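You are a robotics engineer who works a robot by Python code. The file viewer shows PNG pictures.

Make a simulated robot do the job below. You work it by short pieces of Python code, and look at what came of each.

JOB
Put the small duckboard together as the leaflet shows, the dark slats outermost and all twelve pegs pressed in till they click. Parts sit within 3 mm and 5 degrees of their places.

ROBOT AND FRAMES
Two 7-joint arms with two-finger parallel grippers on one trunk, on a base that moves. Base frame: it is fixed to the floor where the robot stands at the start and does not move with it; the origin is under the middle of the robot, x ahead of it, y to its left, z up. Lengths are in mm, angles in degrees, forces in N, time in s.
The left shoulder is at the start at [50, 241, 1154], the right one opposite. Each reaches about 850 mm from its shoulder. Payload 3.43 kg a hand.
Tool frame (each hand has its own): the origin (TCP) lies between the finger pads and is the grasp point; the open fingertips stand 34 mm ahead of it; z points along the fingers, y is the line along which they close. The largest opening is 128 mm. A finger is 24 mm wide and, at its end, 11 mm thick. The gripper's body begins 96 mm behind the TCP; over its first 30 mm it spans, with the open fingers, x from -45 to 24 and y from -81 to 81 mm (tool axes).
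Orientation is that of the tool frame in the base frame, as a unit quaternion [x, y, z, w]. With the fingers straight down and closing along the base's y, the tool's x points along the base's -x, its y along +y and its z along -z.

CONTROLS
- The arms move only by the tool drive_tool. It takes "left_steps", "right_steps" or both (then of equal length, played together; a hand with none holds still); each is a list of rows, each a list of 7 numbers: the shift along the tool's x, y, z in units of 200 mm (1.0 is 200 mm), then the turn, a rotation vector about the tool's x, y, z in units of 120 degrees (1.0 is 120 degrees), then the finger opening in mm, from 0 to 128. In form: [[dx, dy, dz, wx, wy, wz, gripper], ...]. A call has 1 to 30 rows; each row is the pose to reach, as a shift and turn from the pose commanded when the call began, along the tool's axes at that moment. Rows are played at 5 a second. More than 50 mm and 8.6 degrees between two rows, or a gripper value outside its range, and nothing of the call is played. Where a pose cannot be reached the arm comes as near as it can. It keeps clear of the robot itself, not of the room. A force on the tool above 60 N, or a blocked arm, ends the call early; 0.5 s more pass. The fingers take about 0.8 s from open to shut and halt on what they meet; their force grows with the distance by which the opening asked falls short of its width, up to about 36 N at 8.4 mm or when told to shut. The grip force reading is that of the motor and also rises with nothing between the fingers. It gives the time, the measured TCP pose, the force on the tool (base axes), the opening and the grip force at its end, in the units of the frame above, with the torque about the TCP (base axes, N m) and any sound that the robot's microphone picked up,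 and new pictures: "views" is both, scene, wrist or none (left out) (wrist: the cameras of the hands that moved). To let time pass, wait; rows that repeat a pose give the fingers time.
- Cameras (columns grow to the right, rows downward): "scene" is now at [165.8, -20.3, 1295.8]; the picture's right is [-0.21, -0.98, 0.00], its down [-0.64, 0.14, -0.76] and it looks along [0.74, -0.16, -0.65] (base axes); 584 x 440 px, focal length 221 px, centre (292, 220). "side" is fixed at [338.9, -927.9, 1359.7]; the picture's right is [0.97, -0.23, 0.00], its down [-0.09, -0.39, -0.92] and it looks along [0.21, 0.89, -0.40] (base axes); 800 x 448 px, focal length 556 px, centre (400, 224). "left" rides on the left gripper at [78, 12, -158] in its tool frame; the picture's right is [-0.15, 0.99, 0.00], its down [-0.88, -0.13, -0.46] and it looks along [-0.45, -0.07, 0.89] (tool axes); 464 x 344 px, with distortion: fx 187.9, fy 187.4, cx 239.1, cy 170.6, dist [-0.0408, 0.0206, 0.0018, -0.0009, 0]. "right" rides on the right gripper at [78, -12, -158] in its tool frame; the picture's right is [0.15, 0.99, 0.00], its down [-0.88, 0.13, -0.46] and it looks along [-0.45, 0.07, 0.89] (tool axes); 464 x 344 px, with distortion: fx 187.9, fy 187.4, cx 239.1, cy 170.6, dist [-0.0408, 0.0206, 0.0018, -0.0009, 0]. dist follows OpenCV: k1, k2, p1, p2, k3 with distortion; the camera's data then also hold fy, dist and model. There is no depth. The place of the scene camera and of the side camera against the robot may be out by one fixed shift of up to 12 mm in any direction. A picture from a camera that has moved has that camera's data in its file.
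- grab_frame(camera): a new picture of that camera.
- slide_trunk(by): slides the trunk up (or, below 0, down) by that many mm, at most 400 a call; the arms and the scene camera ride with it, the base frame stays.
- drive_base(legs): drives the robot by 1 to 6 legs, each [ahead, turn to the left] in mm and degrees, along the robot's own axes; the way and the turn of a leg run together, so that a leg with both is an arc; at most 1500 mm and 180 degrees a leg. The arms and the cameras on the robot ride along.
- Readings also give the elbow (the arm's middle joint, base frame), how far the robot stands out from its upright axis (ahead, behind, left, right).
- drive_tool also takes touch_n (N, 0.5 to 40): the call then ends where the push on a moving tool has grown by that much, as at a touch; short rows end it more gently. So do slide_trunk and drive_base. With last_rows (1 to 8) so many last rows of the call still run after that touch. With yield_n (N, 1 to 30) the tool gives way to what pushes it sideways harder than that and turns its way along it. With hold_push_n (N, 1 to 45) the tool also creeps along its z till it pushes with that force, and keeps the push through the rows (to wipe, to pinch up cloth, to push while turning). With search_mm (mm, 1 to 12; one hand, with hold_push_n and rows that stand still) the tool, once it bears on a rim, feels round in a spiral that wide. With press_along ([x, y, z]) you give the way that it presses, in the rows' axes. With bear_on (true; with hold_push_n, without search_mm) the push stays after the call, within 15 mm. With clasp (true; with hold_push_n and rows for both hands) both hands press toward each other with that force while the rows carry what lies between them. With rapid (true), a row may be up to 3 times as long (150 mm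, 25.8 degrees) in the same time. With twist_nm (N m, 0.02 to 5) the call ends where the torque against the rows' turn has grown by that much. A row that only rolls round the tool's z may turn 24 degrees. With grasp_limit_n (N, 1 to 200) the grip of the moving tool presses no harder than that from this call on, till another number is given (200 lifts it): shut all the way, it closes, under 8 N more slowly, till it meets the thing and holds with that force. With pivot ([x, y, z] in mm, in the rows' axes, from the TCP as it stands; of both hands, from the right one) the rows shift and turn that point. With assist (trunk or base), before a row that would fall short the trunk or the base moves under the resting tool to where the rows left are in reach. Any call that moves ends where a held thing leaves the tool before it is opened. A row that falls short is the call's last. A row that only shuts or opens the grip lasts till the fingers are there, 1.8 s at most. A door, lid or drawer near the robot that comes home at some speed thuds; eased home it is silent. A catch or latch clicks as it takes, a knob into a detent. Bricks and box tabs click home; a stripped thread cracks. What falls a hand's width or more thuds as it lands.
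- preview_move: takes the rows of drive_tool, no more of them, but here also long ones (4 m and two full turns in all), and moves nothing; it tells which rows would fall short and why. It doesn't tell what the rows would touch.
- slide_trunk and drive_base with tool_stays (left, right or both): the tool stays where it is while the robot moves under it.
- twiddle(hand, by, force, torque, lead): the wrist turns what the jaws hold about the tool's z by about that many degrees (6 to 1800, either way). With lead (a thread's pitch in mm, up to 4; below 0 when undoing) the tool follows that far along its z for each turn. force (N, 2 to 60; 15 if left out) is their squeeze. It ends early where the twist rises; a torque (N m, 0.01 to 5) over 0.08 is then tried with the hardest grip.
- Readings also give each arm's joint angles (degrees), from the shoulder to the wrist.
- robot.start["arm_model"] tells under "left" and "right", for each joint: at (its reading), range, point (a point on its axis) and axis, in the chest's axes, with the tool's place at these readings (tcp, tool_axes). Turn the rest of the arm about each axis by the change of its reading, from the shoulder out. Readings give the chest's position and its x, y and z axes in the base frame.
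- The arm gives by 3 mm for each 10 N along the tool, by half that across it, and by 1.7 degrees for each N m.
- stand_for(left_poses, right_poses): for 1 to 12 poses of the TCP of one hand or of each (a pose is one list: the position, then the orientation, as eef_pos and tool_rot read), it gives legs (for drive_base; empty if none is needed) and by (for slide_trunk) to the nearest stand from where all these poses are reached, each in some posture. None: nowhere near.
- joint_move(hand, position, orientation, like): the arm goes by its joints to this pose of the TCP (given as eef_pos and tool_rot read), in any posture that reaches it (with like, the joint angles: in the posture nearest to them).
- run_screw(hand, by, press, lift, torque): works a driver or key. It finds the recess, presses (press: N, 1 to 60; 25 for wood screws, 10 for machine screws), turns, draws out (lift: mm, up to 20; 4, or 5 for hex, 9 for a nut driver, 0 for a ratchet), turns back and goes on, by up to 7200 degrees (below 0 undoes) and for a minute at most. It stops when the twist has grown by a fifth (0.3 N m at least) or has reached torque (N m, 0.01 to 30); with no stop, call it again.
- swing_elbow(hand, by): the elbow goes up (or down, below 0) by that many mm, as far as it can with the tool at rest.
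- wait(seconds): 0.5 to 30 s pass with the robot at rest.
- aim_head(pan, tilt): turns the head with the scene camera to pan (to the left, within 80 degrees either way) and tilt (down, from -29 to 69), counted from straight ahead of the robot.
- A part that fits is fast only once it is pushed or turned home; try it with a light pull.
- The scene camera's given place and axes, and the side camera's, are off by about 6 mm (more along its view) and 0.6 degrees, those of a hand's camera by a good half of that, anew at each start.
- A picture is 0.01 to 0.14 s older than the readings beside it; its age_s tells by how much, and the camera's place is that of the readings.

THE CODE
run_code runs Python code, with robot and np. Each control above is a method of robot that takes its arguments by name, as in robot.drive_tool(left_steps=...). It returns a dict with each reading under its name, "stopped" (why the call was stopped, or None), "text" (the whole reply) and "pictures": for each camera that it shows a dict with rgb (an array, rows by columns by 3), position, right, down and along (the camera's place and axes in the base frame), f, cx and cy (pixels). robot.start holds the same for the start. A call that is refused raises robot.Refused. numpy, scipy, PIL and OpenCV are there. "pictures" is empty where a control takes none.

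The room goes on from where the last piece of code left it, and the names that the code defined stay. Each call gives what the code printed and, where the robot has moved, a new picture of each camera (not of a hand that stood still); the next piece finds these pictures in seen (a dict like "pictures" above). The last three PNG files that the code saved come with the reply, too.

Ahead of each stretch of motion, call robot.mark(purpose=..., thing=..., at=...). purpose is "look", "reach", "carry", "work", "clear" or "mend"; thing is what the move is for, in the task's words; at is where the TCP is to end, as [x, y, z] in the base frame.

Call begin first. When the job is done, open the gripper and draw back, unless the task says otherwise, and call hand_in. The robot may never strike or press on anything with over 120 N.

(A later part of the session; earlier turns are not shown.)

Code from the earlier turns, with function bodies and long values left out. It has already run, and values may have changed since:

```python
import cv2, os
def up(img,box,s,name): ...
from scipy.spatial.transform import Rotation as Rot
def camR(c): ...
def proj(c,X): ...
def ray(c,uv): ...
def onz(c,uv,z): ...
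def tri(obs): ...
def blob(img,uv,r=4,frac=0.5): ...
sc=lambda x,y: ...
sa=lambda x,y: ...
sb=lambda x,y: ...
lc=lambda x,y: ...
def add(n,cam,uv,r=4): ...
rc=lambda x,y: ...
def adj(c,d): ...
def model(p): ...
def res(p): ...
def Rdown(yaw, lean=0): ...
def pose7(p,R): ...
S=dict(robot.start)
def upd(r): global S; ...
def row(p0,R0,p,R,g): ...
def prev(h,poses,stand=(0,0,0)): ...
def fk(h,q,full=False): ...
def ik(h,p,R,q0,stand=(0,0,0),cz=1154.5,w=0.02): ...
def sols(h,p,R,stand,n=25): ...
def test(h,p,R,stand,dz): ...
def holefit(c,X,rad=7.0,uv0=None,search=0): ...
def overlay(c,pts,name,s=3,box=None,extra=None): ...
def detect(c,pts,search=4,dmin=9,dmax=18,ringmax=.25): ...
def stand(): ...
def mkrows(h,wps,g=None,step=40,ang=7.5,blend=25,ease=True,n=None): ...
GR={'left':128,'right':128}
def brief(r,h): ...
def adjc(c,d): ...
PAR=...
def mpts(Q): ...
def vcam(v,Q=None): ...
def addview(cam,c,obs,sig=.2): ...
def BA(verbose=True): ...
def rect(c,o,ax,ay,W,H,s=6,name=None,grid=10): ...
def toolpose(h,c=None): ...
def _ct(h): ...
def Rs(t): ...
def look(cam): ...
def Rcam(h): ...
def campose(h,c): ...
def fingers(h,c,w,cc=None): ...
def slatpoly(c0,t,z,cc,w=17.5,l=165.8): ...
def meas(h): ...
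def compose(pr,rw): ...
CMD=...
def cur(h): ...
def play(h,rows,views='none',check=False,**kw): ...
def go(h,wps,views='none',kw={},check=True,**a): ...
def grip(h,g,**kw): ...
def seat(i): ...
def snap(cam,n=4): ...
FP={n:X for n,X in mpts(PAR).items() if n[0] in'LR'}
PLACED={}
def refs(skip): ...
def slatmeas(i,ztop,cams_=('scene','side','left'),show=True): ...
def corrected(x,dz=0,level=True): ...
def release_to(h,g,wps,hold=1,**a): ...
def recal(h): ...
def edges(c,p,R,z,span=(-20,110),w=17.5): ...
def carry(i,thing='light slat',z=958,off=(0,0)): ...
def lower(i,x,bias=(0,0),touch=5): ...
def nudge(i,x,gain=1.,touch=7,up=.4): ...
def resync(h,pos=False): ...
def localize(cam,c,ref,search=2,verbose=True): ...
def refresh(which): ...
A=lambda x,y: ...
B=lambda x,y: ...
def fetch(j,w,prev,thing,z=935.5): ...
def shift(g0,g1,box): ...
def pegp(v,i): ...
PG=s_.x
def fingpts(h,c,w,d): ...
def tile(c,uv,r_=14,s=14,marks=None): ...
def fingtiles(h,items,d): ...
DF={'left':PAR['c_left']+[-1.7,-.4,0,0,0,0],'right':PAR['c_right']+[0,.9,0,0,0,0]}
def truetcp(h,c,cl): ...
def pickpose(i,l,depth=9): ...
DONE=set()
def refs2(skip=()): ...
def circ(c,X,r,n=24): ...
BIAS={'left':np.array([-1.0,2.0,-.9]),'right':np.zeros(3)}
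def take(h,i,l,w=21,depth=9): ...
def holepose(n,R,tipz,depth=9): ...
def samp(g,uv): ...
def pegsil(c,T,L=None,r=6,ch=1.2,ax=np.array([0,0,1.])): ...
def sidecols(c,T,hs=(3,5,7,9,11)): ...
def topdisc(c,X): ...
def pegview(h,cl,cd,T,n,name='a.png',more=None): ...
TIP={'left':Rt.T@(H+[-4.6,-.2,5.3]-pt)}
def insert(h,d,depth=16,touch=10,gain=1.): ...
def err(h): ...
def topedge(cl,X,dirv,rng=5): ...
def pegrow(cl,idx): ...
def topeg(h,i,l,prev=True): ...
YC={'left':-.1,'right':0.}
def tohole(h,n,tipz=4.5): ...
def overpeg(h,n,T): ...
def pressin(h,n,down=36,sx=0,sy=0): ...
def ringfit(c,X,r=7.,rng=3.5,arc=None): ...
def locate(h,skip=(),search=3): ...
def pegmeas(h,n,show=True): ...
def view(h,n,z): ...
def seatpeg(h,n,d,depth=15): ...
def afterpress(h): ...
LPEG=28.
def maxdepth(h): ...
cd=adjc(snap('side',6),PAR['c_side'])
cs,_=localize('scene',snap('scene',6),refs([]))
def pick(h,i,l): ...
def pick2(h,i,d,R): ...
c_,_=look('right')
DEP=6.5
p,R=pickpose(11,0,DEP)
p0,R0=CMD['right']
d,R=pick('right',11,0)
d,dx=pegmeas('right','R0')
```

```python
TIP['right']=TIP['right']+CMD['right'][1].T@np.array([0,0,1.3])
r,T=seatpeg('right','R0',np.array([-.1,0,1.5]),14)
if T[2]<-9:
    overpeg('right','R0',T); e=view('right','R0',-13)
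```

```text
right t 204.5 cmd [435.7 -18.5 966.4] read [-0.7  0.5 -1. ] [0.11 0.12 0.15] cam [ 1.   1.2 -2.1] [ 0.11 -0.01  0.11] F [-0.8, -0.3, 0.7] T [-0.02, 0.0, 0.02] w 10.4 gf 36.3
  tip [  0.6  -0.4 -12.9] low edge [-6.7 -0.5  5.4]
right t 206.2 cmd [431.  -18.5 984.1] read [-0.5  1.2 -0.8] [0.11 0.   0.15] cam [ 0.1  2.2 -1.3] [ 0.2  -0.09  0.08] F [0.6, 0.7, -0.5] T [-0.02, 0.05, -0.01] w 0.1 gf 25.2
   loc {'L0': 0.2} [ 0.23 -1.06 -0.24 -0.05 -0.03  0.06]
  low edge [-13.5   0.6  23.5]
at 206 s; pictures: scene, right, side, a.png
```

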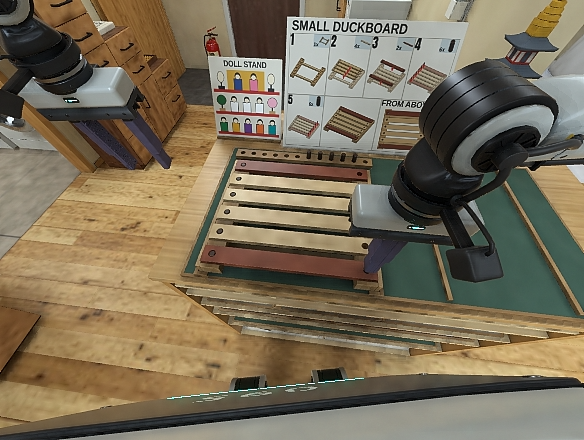

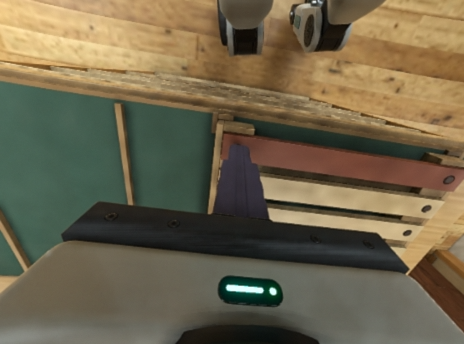

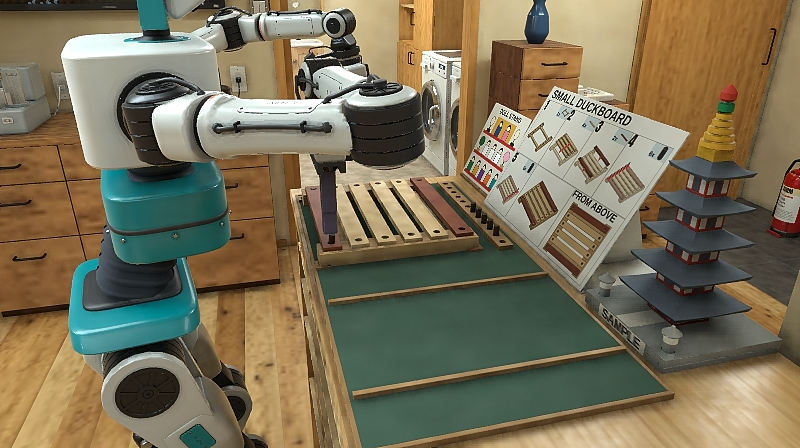

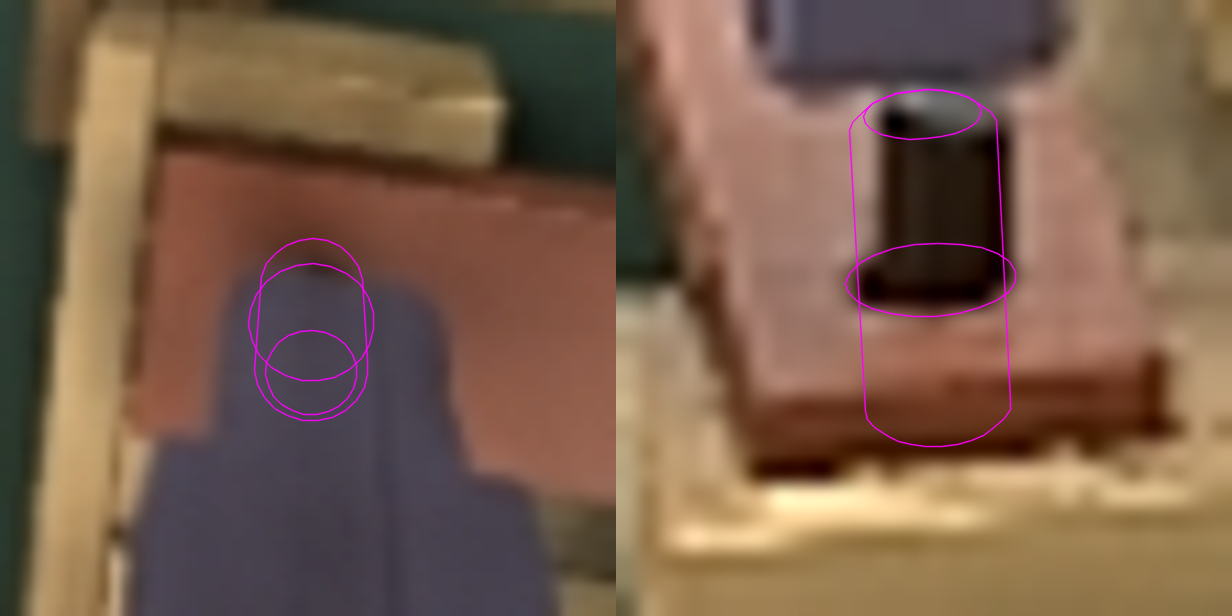

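```python
def pressin(h,n,down=34,sx=0,sy=0):
    p0,R0=CMD[h]; robot.mark(purpose='work',thing='peg',at=list(p0-[0,0,20]))
    r=play(h,[row(p0,R0,p0+[np.interp(z,[0,5,16],[0,sx,sx-1]),sy,-z],R0,0) for z in np.linspace(4,down,8)],touch_n=30)
    if r['stopped']: CMD[h]=(CMD[h][0]-[0,0,2],R0)
    if 'snap' in str(r.get('heard','')) or 'click' in str(r.get('heard','')): DONE.add(n)
    return r
def topeg(h,i,l):
    p,R=pickpose(i,l,DEP); p=p-BIAS[h]; p0,R0=CMD[h]
    robot.mark(purpose='reach',thing='peg',at=list(p))
    zt=max(meas(h)[0][2]+16,p[2]+36)
    rows=mkrows(h,[([p0[0],p0[1],zt],R0,GR[h]),([p[0],p[1],zt],R,21),(p+[0,0,20],R,21)],step=38,blend=12)+[row(p0,R0,p+[0,0,17],R,21)]
    return play(h,rows,check=True)
r=pressin('right','R0',35,2); view('right','R0',-28); os.replace('a.png','b.png'); print(DONE)
BIAS['right']=np.array([-.3,1.5,-.5])
if 'R0' in DONE:
    topeg('right',10,0); d,R=pick('right',10,0)
```

```text
right t 208.5 cmd [431.8 -17.1 963.6] read [-0.8 -0.8  1.3] [-0.03  0.11 -0.  ] cam [ 0.8  0.8 -1.3] [ 0.03 -0.11  0.  ] F [-0.6, -1.8, 5.0] T [-0.05, 0.01, 0.0] w 0.1 gf 25.0 | stopped: stopped in row 8 (right hand): the force on the tool changed by as much as was asked; the commanded pose now lies on the row's line, as far along as the tool got | heard: snap | stopped in row 8 (right hand): the force on the tool changed by as much as was asked; the commanded pose now lies on the row's line, as far along as the tool got
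  low edge [-10.9   0.4   3.4]
{'L0', 'R0', 'L3', 'L4', 'L5', 'L1', 'L2'}
right t 211.5 cmd [760.4  -7.6 965.5] read [-1.9 -1.3  0.1] [-0.23 -0.12  0.15] cam [-1.7 -1.  -0. ] [-0.04 -0.19  0.08] F [-0.3, 0.6, 0.0] T [0.0, 0.01, 0.01] w 20.7 gf 0.0
   loc {'R4': 0.2, 'R5': 0.4} [-0.25  1.24  0.07  0.04  0.01  0.  ]
  at peg: holes ['R4', 'R5'] foot offsets [[-0.2, 0.5, 31.6], [-0.2, 0.8, 33.4]] move [  0.7   3.3 -17.6] true-cmd [-1.2 -1.3  0.1]
at 211 s; pictures: scene, right, side, b.png, c.png
```

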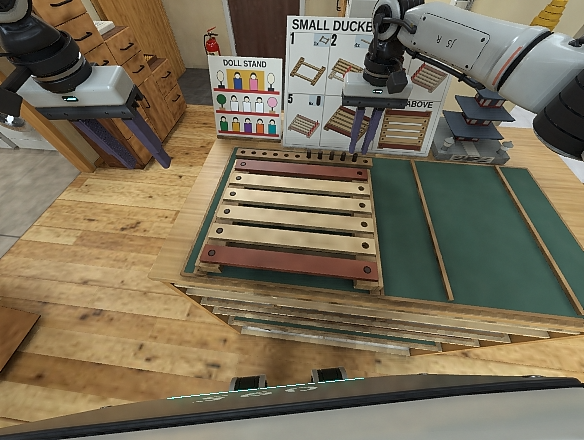

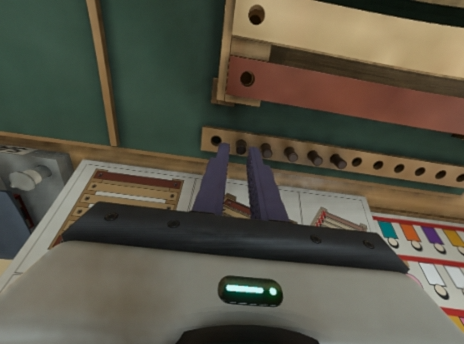

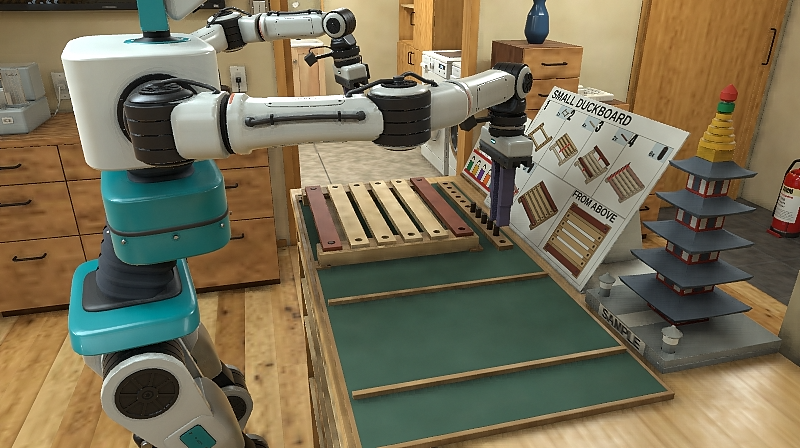

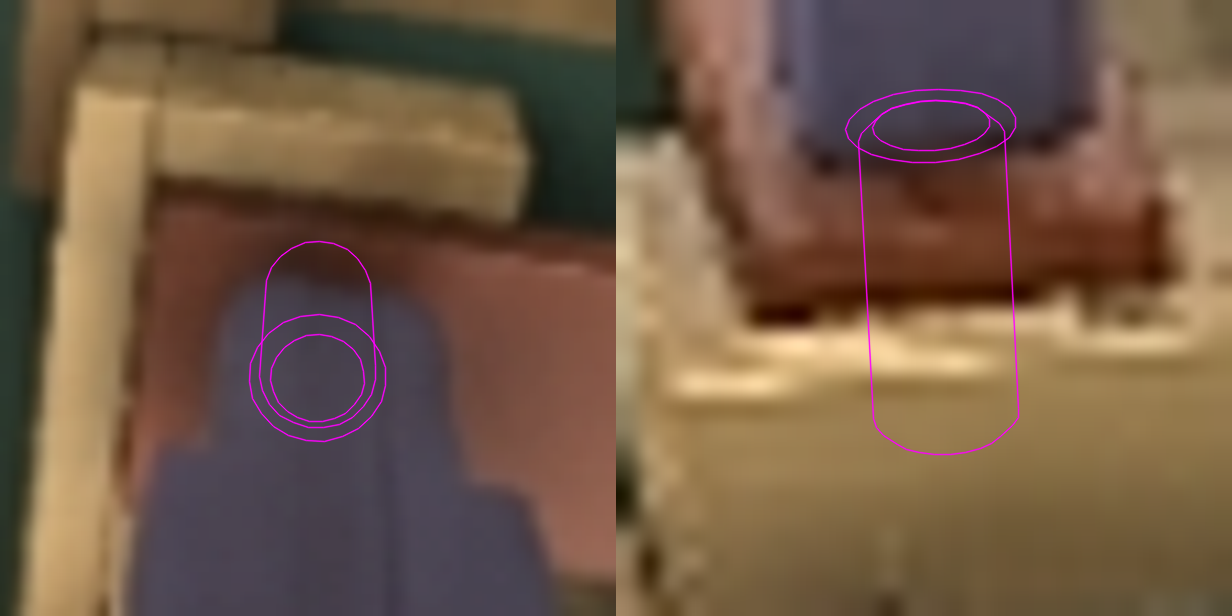

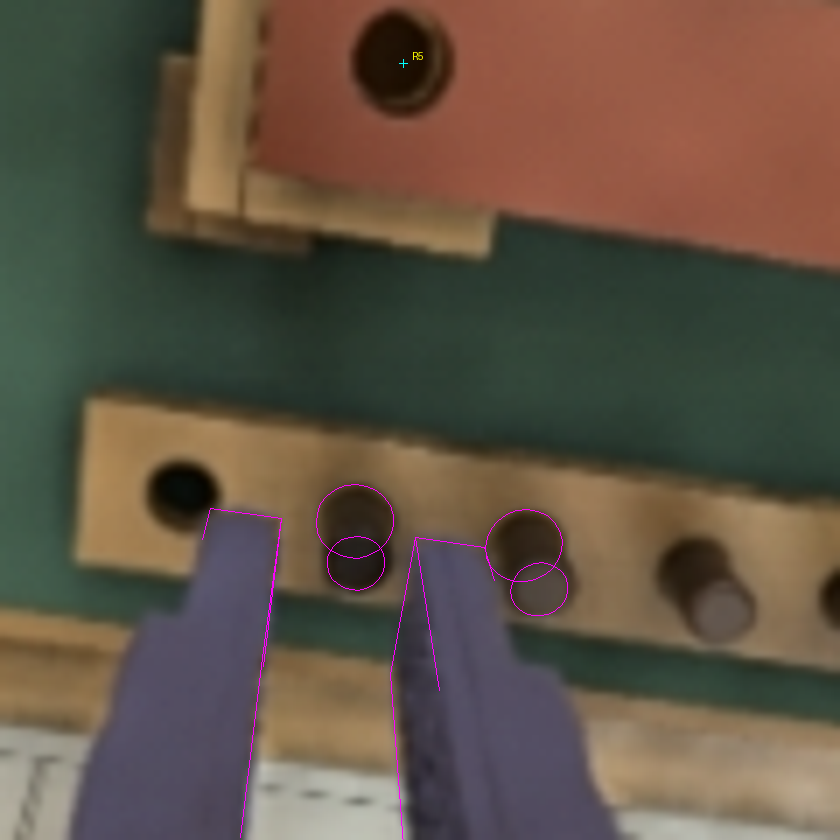

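```python
def pick2(h,i,d,R):
    p0,R0=CMD[h]
    assert np.abs(d[:2]).max()<5 and -23<d[2]<-11
    rows=[row(p0,R0,p0+[d[0],d[1],d[2]*f],R,21) for f in(.25,.5,.75,1)]
    r=play(h,rows,touch_n=6)
    assert not r['stopped']
    r=grip(h,0); assert 8<r[h+'_width']<13
    c,cl,o,pt,Rt=locate(h); X=pegp(PG,i); loc=Rt.T@(X-pt); loc[1]=YC[h]; X=pt+Rt@loc
    s,q=topedge(cl,X,np.array([1.,0,0]),3)
    if q>10: X=X+[s+.5,0,0]
    TIP[h]=Rt.T@(X-[0,0,LPEG-1]-pt); print('  top shift %.1f q %.0f'%(s,q),'tip in hand',TIP[h])
BIAS['right']=np.array([-.5,-.5,-.5])
pick2('right',10,d-[0,.4,0],R); tohole('right','R1',6); d,dx=pegmeas('right','R1'); print(maxdepth('right'))
```

```text
right t 212.7 cmd [761.1  -4.7 947.8] read [ 0.8 -1.3 -0.6] [-0.23 -0.12  0.03] cam [ 1.4 -1.2 -1.2] [-0.11 -0.18  0.09] F [-0.4, 0.3, -0.1] T [0.0, 0.01, 0.02] w 20.7 gf 0.0
right t 213.5 cmd [761.1  -4.7 947.8] read [ 0.8 -1.5 -0.6] [-0.34 -0.12  0.03] cam [ 1.5 -1.4 -1.3] [-0.16 -0.18  0.09] F [0.3, 0.1, -0.1] T [-0.01, 0.03, 0.02] w 10.4 gf 36.1 | left_mean force: [0.0, -0.05, 0.41] | right_mean force: [-0.24, -0.31, 0.03]
   loc {'R5': 0.2} [ 1.04  0.76  0.31  0.04 -0.03 -0.02]
  top shift -2.3 q 13 tip in hand [ 7.43  0.09 52.73]
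right t 216.5 cmd [488.6 -16.1 983.5] read [ 1.  -1.   1.5] [-0.23 -0.12  0.03] cam [ 1.3 -0.3  0.5] [-0.22 -0.22  0.13] F [-0.4, 0.4, -0.3] T [-0.01, 0.04, -0.01] w 10.4 gf 35.6
   loc {'R0': 0.1} [ 0.27 -0.5  -0.19 -0.03 -0.02 -0.  ]
tip-hole by hand cam [0.5 0.3 6.4] side adds x 1.7 [6.1, 6.3, 6.2, 5.9] true-cmd [-0.1 -0.2  0. ]
15.232761630245463
at 217 s; pictures: scene, right, side, a.png
```

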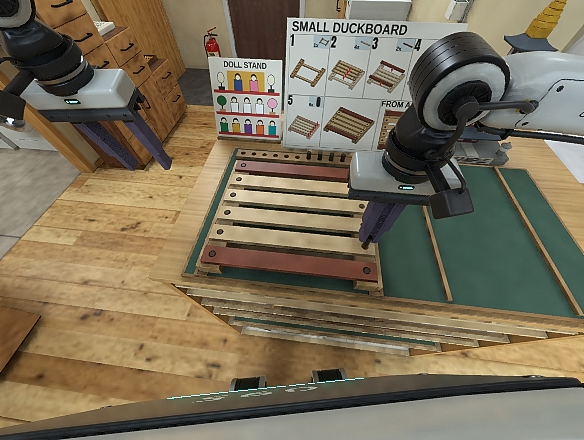

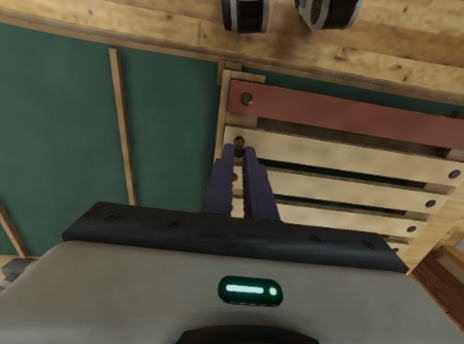

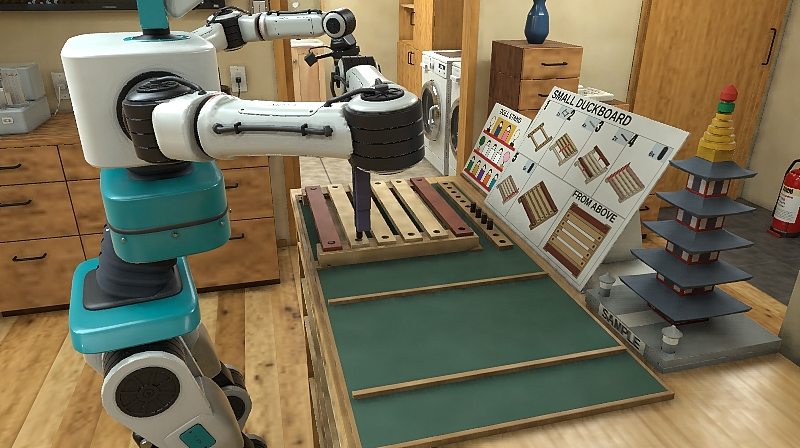

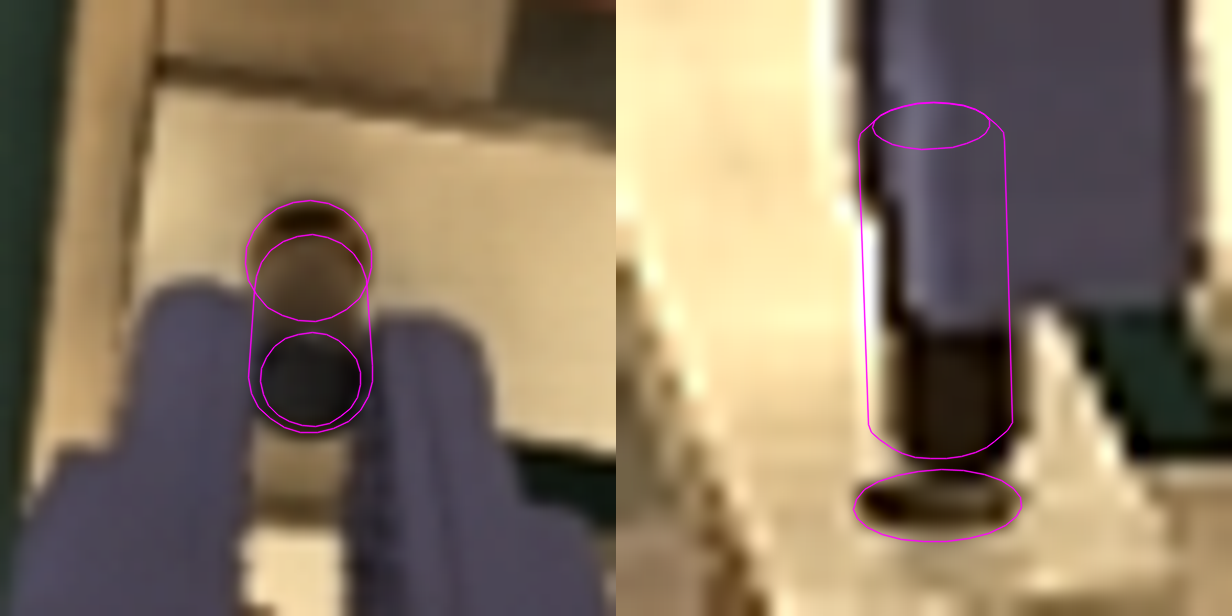

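```python
TIP['right']=TIP['right']+CMD['right'][1].T@np.array([1.7,0,-1])
r,T=seatpeg('right','R1',np.array([2.1,.3,5.4]),13.5)
if T[2]<-9:
    overpeg('right','R1',T); e=view('right','R1',-13)
```

```text
right t 218.4 cmd [486.5 -16.4 964.6] read [ 0.6 -1.   1.7] [-0.23 -0.23  0.03] cam [1.2 0.5 0.2] [-0.24 -0.19  0.03] F [1.6, -0.7, 0.9] T [0.04, -0.03, -0.01] w 10.4 gf 36.0
   loc {'R0': 0.1} [-0.11 -0.81 -0.24 -0.04  0.01  0.  ]
  tip [ -0.3   0.3 -14. ] low edge [-6.7  0.2  5.8]
right t 220.3 cmd [480.8 -16.4 980.9] read [ 0.4 -1.7  1.4] [-0.23 -0.23  0.03] cam [ 1.5 -0.4  0.6] [-0.15 -0.21  0.08] F [0.3, -0.7, 0.8] T [-0.02, 0.03, -0.01] w 0.2 gf 24.4
   loc {'R0': 0.2} [ 0.59 -0.65 -0.22 -0.04 -0.03 -0.01]
  low edge [-12.1   0.1  22.4]
at 220 s; pictures: scene, right, side, a.png
```

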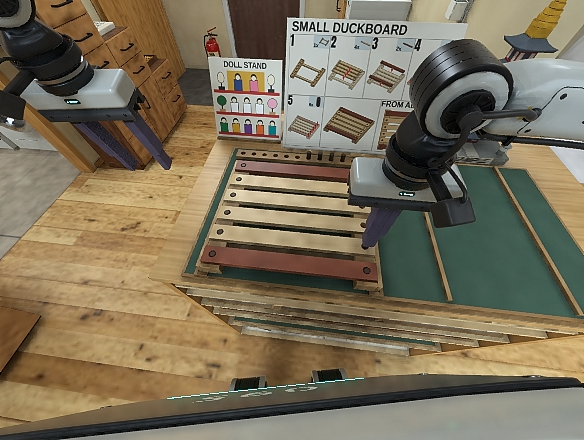

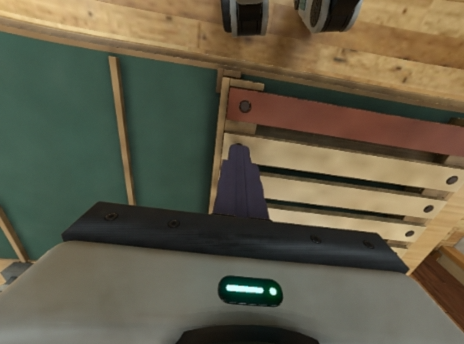

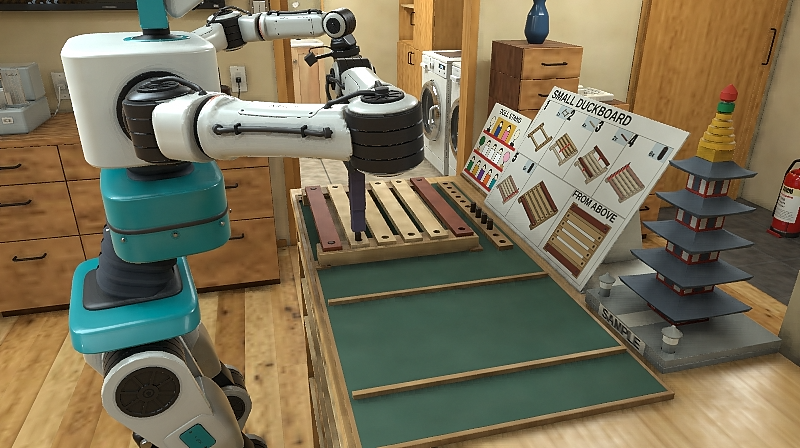

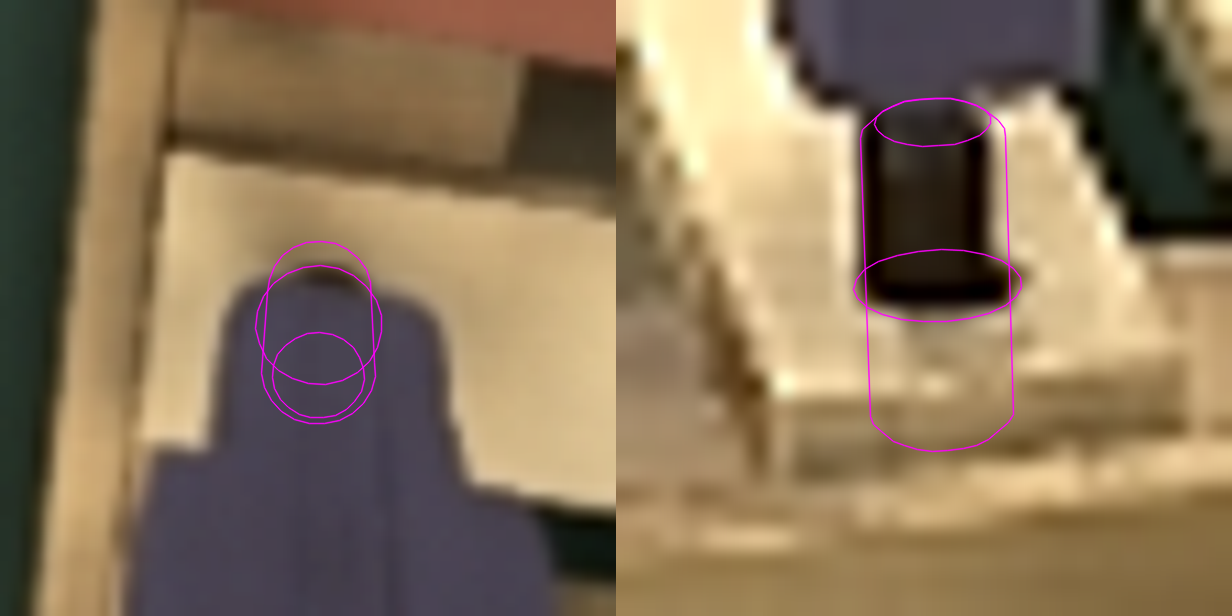

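```python
def pick2(h,i,d,R):
    p0,R0=CMD[h]
    assert np.abs(d[:2]).max()<5 and -23<d[2]<-11
    rows=[row(p0,R0,p0+[d[0],d[1],d[2]*f],R,21) for f in(.25,.5,.75,1)]
    r=play(h,rows,touch_n=6)
    assert not r['stopped']
    r=grip(h,0); assert 8<r[h+'_width']<13
    c,cl,o,pt,Rt=locate(h); X=pegp(PG,i); loc=Rt.T@(X-pt); loc[1]=YC[h]; X=pt+Rt@loc
    TIP[h]=Rt.T@(X-[0,0,LPEG-.5]-pt); print('  tip in hand',TIP[h])
def nextpeg(i,l,n):
    topeg('right',i,l); d,R=pick('right',i,l); pick2('right',i,d,R); tohole('right',n,6); out=pegmeas('right',n); print(maxdepth('right')); return out
r=pressin('right','R1',34,.3); print(DONE)
if 'R1' in DONE: d,dx=nextpeg(9,0,'R2')
```

```text
right t 222.6 cmd [480.6 -14.6 963.6] read [ 0.2 -0.4  0.5] [0.01 0.02 0.01] cam [-0.2  0.4 -0.5] [-0.01 -0.02 -0.01] F [1.4, -0.8, 4.7] T [0.0, -0.01, -0.03] w 0.2 gf 25.1 | stopped: stopped in row 8 (right hand): the force on the tool changed by as much as was asked; the commanded pose now lies on the row's line, as far along as the tool got | heard: snap | stopped in row 8 (right hand): the force on the tool changed by as much as was asked; the commanded pose now lies on the row's line, as far along as the tool got
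{'L0', 'R0', 'L3', 'L4', 'R1', 'L5', 'L1', 'L2'}
right t 225.8 cmd [760.   25.5 965.5] read [ 2.4 -0.3  0.6] [0.11 0.23 0.15] cam [ 0.8 -1.1 -0.1] [0.19 0.03 0.14] F [0.4, 0.0, 0.1] T [0.02, 0.01, -0.02] w 20.7 gf 0.1
   loc {'R5': 0.2} [ 0.5   1.24  0.54  0.05 -0.03 -0.01]
  at peg: holes ['R5'] foot offsets [[-0.2, 1.0, 33.0], [-0.2, 1.2, 30.6]] move [ -2.    0.9 -17.2] true-cmd [ 1.4 -0.4 -0.3]
right t 227.1 cmd [758.   26.4 948.3] read [-0.6 -1.3  0.5] [0.11 0.23 0.15] cam [ 0.  -1.8 -0.9] [0.12 0.01 0.09] F [-0.1, 0.1, -0.7] T [0.03, 0.0, 0.0] w 20.7 gf 0.1
right t 227.8 cmd [758.   26.4 948.3] read [-0.6 -1.4  0.5] [0.11 0.12 0.15] cam [ 0.  -1.9 -0.9] [0.12 0.02 0.07] F [0.0, -0.6, 0.4] T [0.01, -0.02, -0.02] w 10.7 gf 36.1 | left_mean force: [0.19, 0.07, -0.01] | right_mean force: [0.13, 0.15, -0.08]
   loc {'R5': 0.2} [ 1.36  0.73  0.48  0.04 -0.04 -0.01]
  tip in hand [ 1.49 -0.08 53.99]
right t 230.9 cmd [532.9 -15.3 984.8] read [-1.6 -3.2  1.3] [0.11 0.23 0.15] cam [-1.3 -1.7  0.2] [ 0.16 -0.04  0.04] F [0.0, 0.7, -0.5] T [0.02, -0.04, -0.01] w 10.7 gf 36.2
   loc {'R0': 0.2, 'R1': 0.4, 'L2': 0.1} [-0.22 -0.04 -0.02 -0.   -0.    0.03]
tip-hole by hand cam [-1.7 -1.   6.5] side adds x 0.0 [6.0, 6.0, 6.1, 6.1] true-cmd [-2.1 -2.  -0.2]
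16.49275689404331
at 231 s; pictures: scene, right, side, c.png, a.png
```

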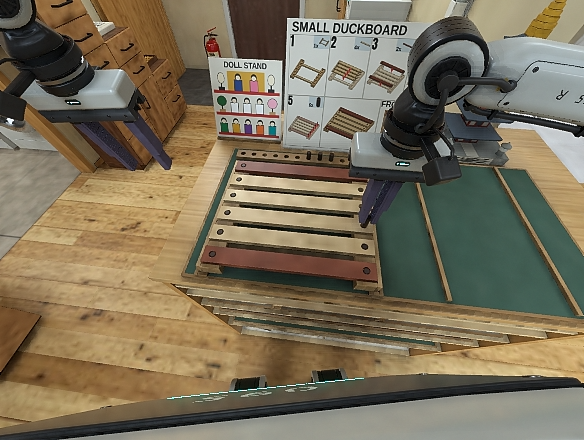

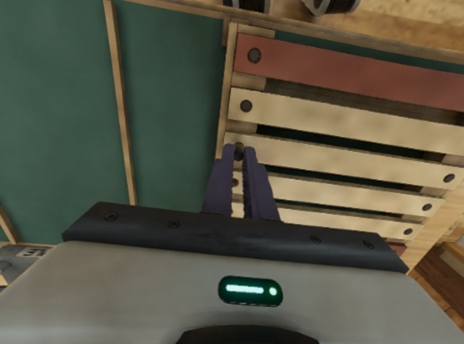

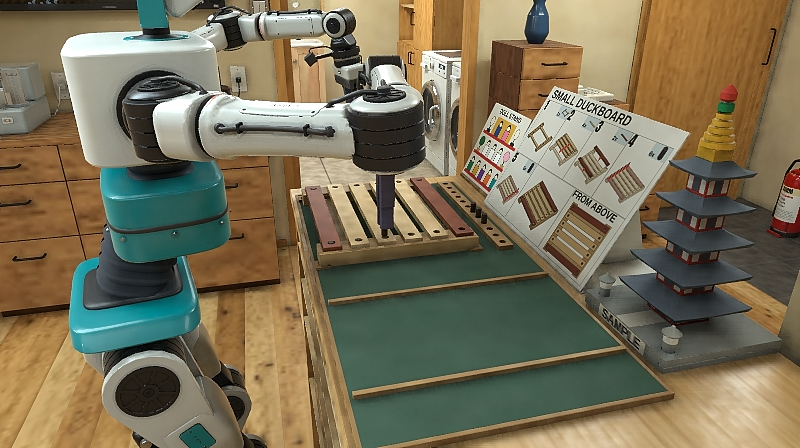

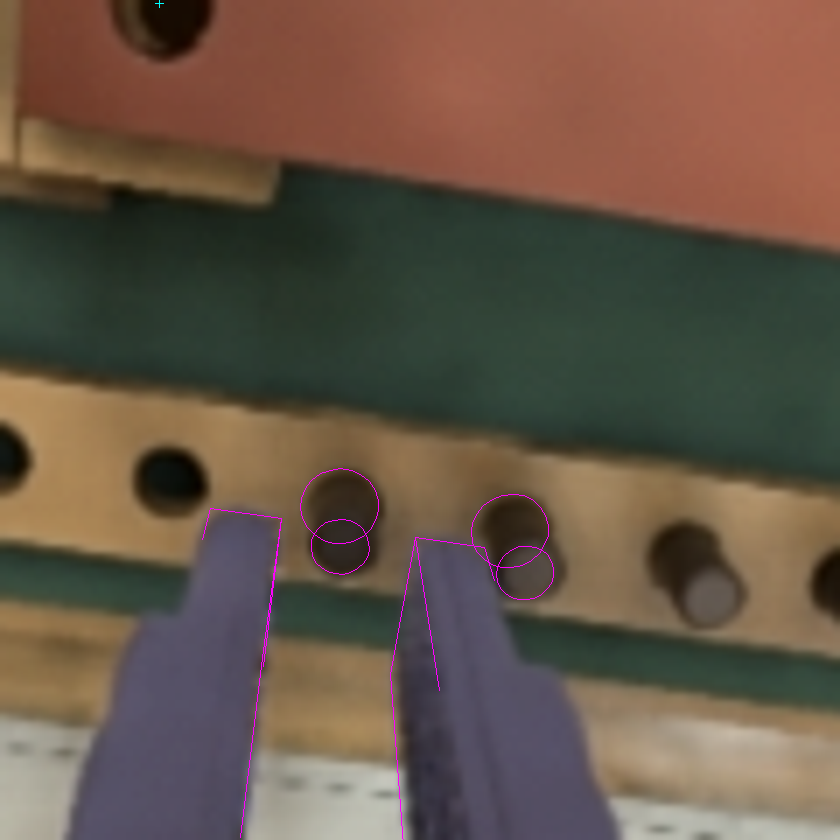

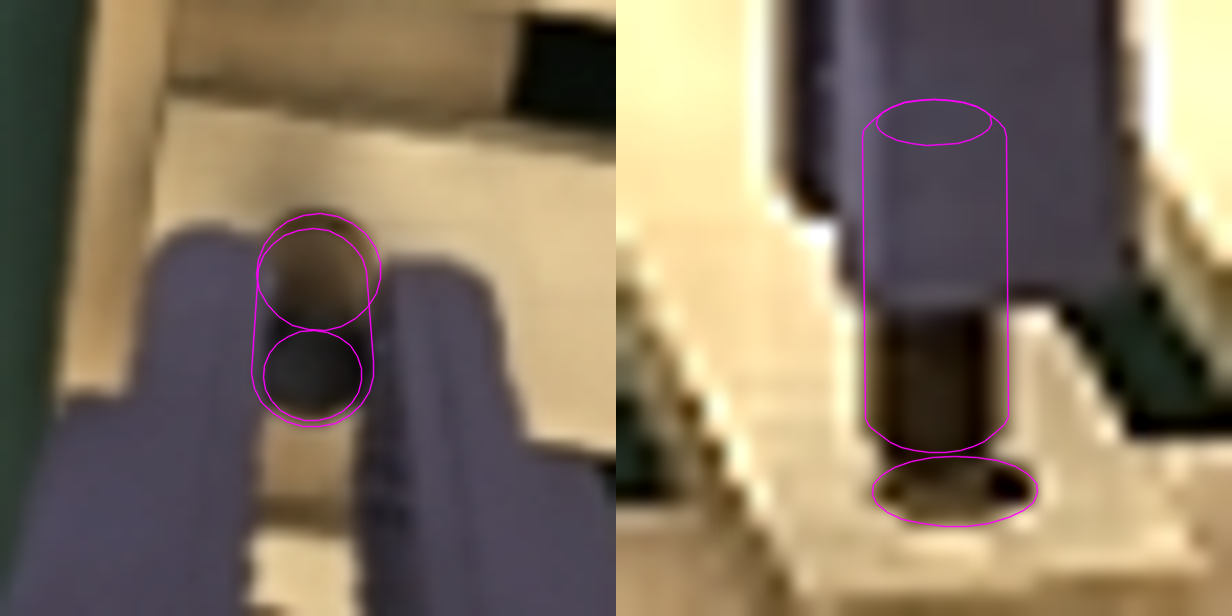

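```python
r,T=seatpeg('right','R2',np.array([-1.4,-.8,5.5]),13.5)
if T[2]<-9:
    overpeg('right','R2',T); e=view('right','R2',-13)
```

```text
right t 232.8 cmd [534.3 -14.5 965.8] read [-2.5 -1.5  0.6] [0.11 0.12 0.03] cam [-1.5 -0.8  1.1] [ 0.11  0.01 -0.05] F [0.7, -0.2, 0.9] T [-0.08, -0.09, -0.02] w 10.7 gf 36.4
   loc {'R0': 0.2, 'R1': 0.3} [-0.59  0.11  0.23  0.01  0.03 -0.  ]
  tip [ -0.3   0.1 -11.7] low edge [-10.8  -0.    8.3]
right t 234.7 cmd [532.8 -14.5 981.8] read [-1.1 -2.5  1.7] [-0.12  0.11  0.03] cam [-0.8 -1.6  0. ] [-0.02  0.04  0.  ] F [-0.1, 0.5, 0.0] T [-0.05, 0.02, 0.02] w 0.0 gf 24.9
   loc {'R0': 0.1, 'R1': 0.3, 'L2': 0.1} [-0.09 -0.01 -0.5   0.   -0.06  0.03]
  low edge [-12.1  -0.2  23.8]
at 235 s; pictures: scene, right, side, a.png
```

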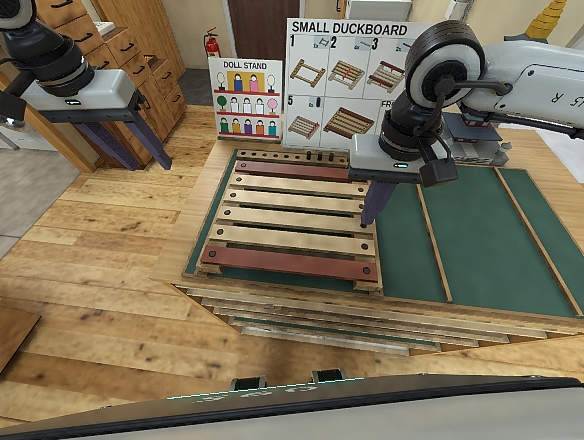

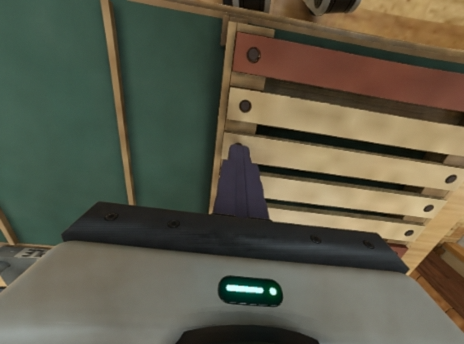

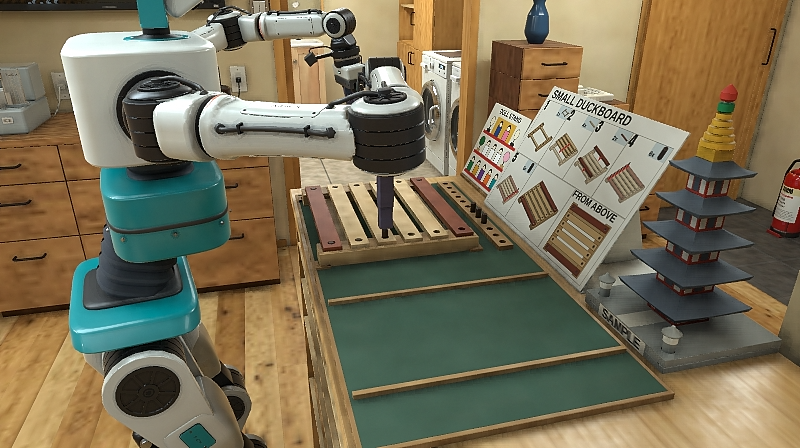

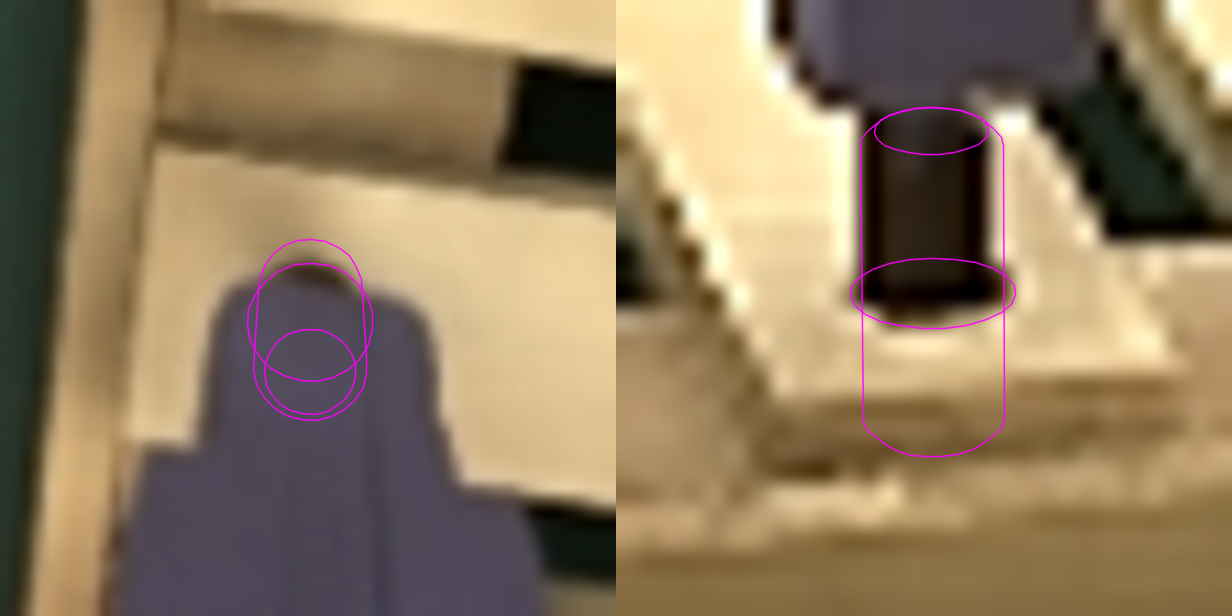

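```python
def overpeg(h,n,T):
    p0,R0=CMD[h]; lean=np.degrees(np.arcsin(R0[0,2])); tip=R0@TIP[h]; e=R0@np.array([7.5 if lean>2 else 0,0,34]); dx=tip[0]-e[0]; top=tip[2]+LPEG-(R0@np.array([12,0,34]))[2]
    up_=top+7.5
    rows=[row(p0,R0,p0+d,R0,g) for d,g in [([0,0,0],20),([0,0,0],20),([0,0,up_*.45],20),([dx*.6,0,up_],20),([dx,0,up_+1],0)]]
    return play(h,rows)
r=pressin('right','R2',35,.3); print(DONE)
if 'R2' in DONE: d,dx=nextpeg(8,6,'R3')
```

```text
right t 237.0 cmd [532.4 -16.7 963.5] read [-0.2 -0.1  0.8] [-0.06  0.11  0.01] cam [ 0.2  0.1 -0.8] [ 0.06 -0.11 -0.01] F [0.5, -0.7, 4.7] T [-0.06, -0.05, -0.02] w 0.0 gf 24.3 | stopped: stopped in row 8 (right hand): the force on the tool changed by as much as was asked; the commanded pose now lies on the row's line, as far along as the tool got | heard: snap | stopped in row 8 (right hand): the force on the tool changed by as much as was asked; the commanded pose now lies on the row's line, as far along as the tool got
{'L0', 'R0', 'L3', 'L4', 'R1', 'L5', 'R2', 'L1', 'L2'}
right t 240.0 cmd [755.9  56.7 965.6] read [-0.8  1.8  2.4] [-0.05  0.15 -0.2 ] cam [0.7 4.  1. ] [0.13 0.08 0.02] F [0.0, -0.5, 0.6] T [0.01, 0.04, 0.02] w 21.3 gf 0.0
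   loc {'R5': 0.1} [-0.41 -0.25 -0.28 -0.02  0.02  0.01]
  at peg: holes ['R5'] foot offsets [[0.0, 1.2, 30.2], [0.2, 1.2, 40.0]] move [ -0.1  -2.5 -18.1] true-cmd [-0.4  3.3  0.6]
right t 241.2 cmd [755.7  54.1 947.5] read [-2.4  0.9  2. ] [-0.06  0.27 -0.09] cam [-2.1  1.3  0.4] [ 0.06  0.12 -0.14] F [-0.4, 0.0, -0.1] T [-0.01, -0.05, -0.02] w 21.3 gf 0.0
right t 241.7 cmd [755.7  54.1 947.5] read [-2.4  0.8  2. ] [-0.06  0.27 -0.09] cam [-2.2  1.3  0.4] [ 0.06  0.12 -0.14] F [-0.3, 0.1, 0.6] T [-0.02, 0.0, -0.02] w 10.5 gf 35.9 | left_mean force: [-0.25, 0.11, -0.16] | right_mean force: [-0.24, 0.28, -0.05]
   loc {'R5': 0.2} [ 0.56  1.24  0.73  0.05 -0.03  0.  ]
  tip in hand [ 3.98  0.   54.47]
right t 244.1 cmd [579.9 -14.  985.4] read [-1.2  1.7  2.3] [-0.06  0.27 -0.09] cam [-1.9  1.8  1.7] [ 0.14  0.16 -0.11] F [-0.2, 0.4, 0.8] T [0.01, 0.0, -0.03] w 10.5 gf 36.5
   loc {'R1': 0.2, 'R2': 0.3, 'L3': 0.2} [ 0.32  0.31  0.3   0.02 -0.04  0.09]
tip-hole by hand cam [-2.1  2.7  7.7] side adds x -0.0 [5.8, 5.9, 5.8, 5.7] true-cmd [-2.3  2.2  1.1]
16.015909078823533
at 244 s; pictures: scene, right, side, c.png, a.png
```

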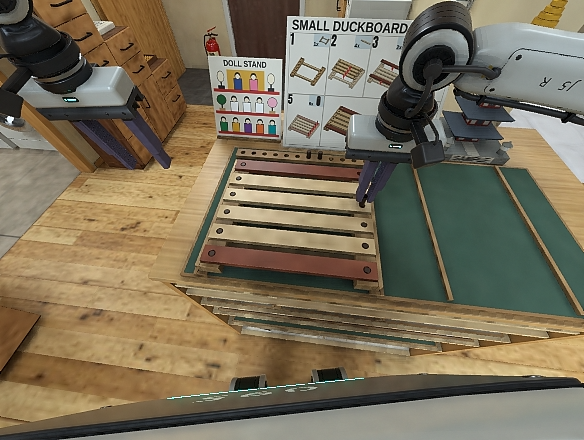

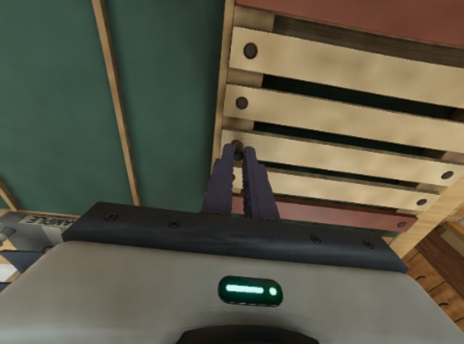

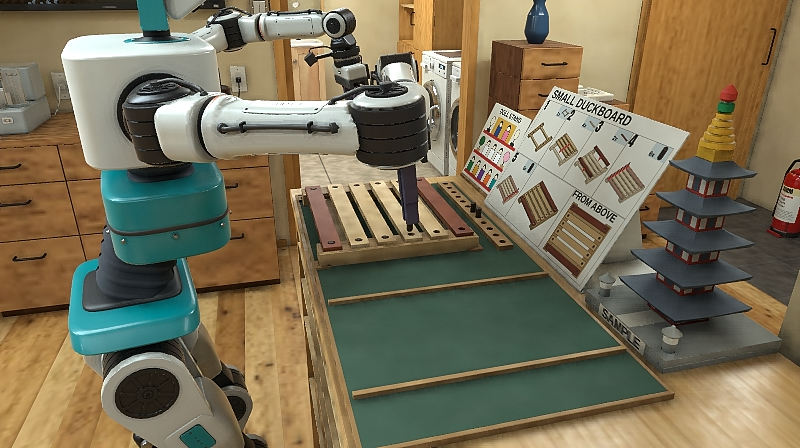

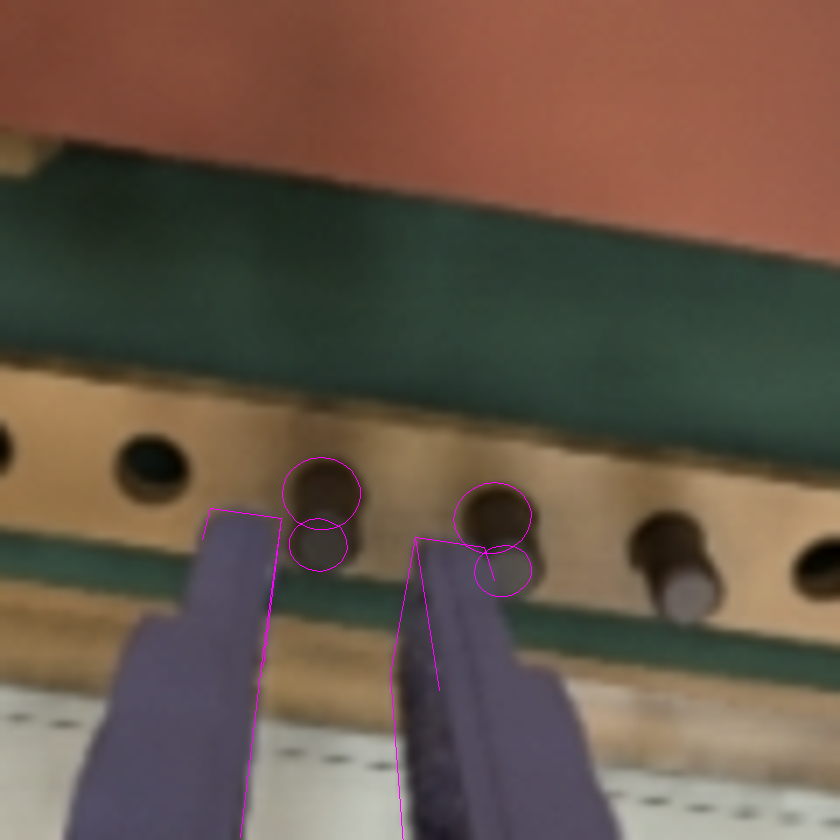

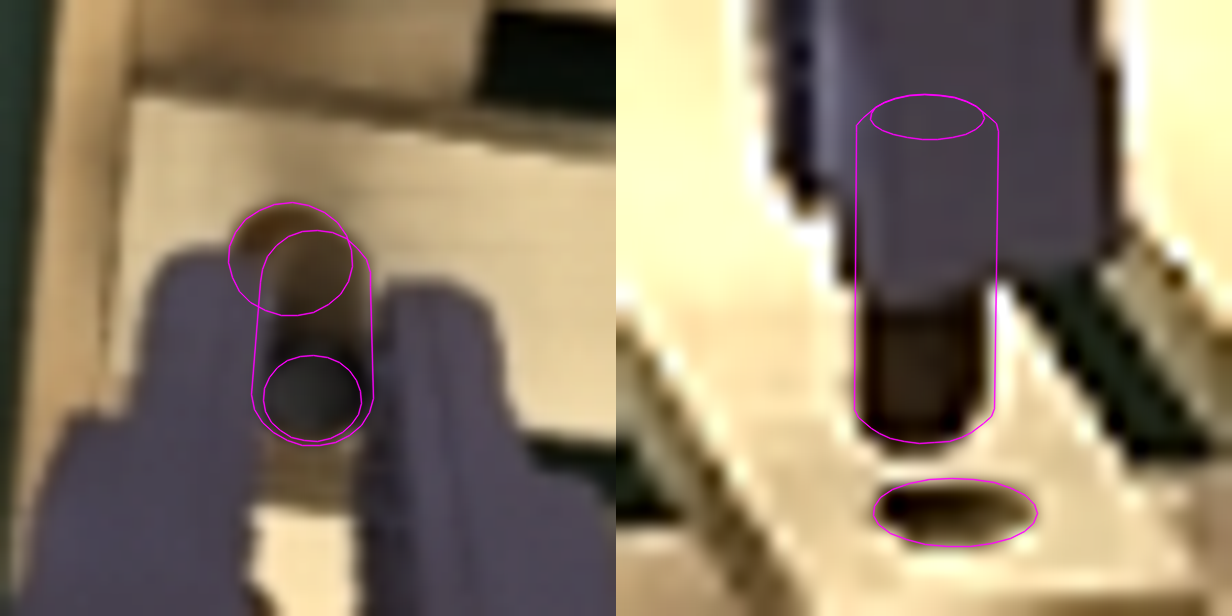

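```python
r,T=seatpeg('right','R3',np.array([-1.8,2.4,7.]),14)
if T[2]<-9:
    overpeg('right','R3',T); e=view('right','R3',-13)
```

```text
right t 246.0 cmd [581.7 -16.4 964.4] read [-1.9  0.3  2.8] [ 0.05  0.27 -0.08] cam [-0.5  1.4  2.2] [ 0.16  0.05 -0.06] F [-0.4, -0.4, 2.2] T [0.03, 0.02, 0.01] w 10.5 gf 35.4
   loc {'R1': 0.4, 'R2': 0.3} [-0.6  -0.5  -0.25 -0.03  0.01  0.03]
  tip [  0.3  -1.3 -12.9] low edge [-9.8 -1.5  6.7]
right t 248.1 cmd [587.4 -16.4 981.4] read [-1.4  0.5  0.9] [-0.06  0.27 -0.09] cam [-0.4  1.2  0.7] [ 0.07  0.06 -0.09] F [0.0, 0.3, -0.3] T [-0.02, 0.01, -0.03] w 0.0 gf 24.8
   loc {'R1': 0.3, 'R2': 0.3, 'L4': 0.2} [ 0.17 -0.06 -0.14 -0.01 -0.07  0.13]
  low edge [-3.8 -0.7 22.4]
at 248 s; pictures: scene, right, side, a.png
```

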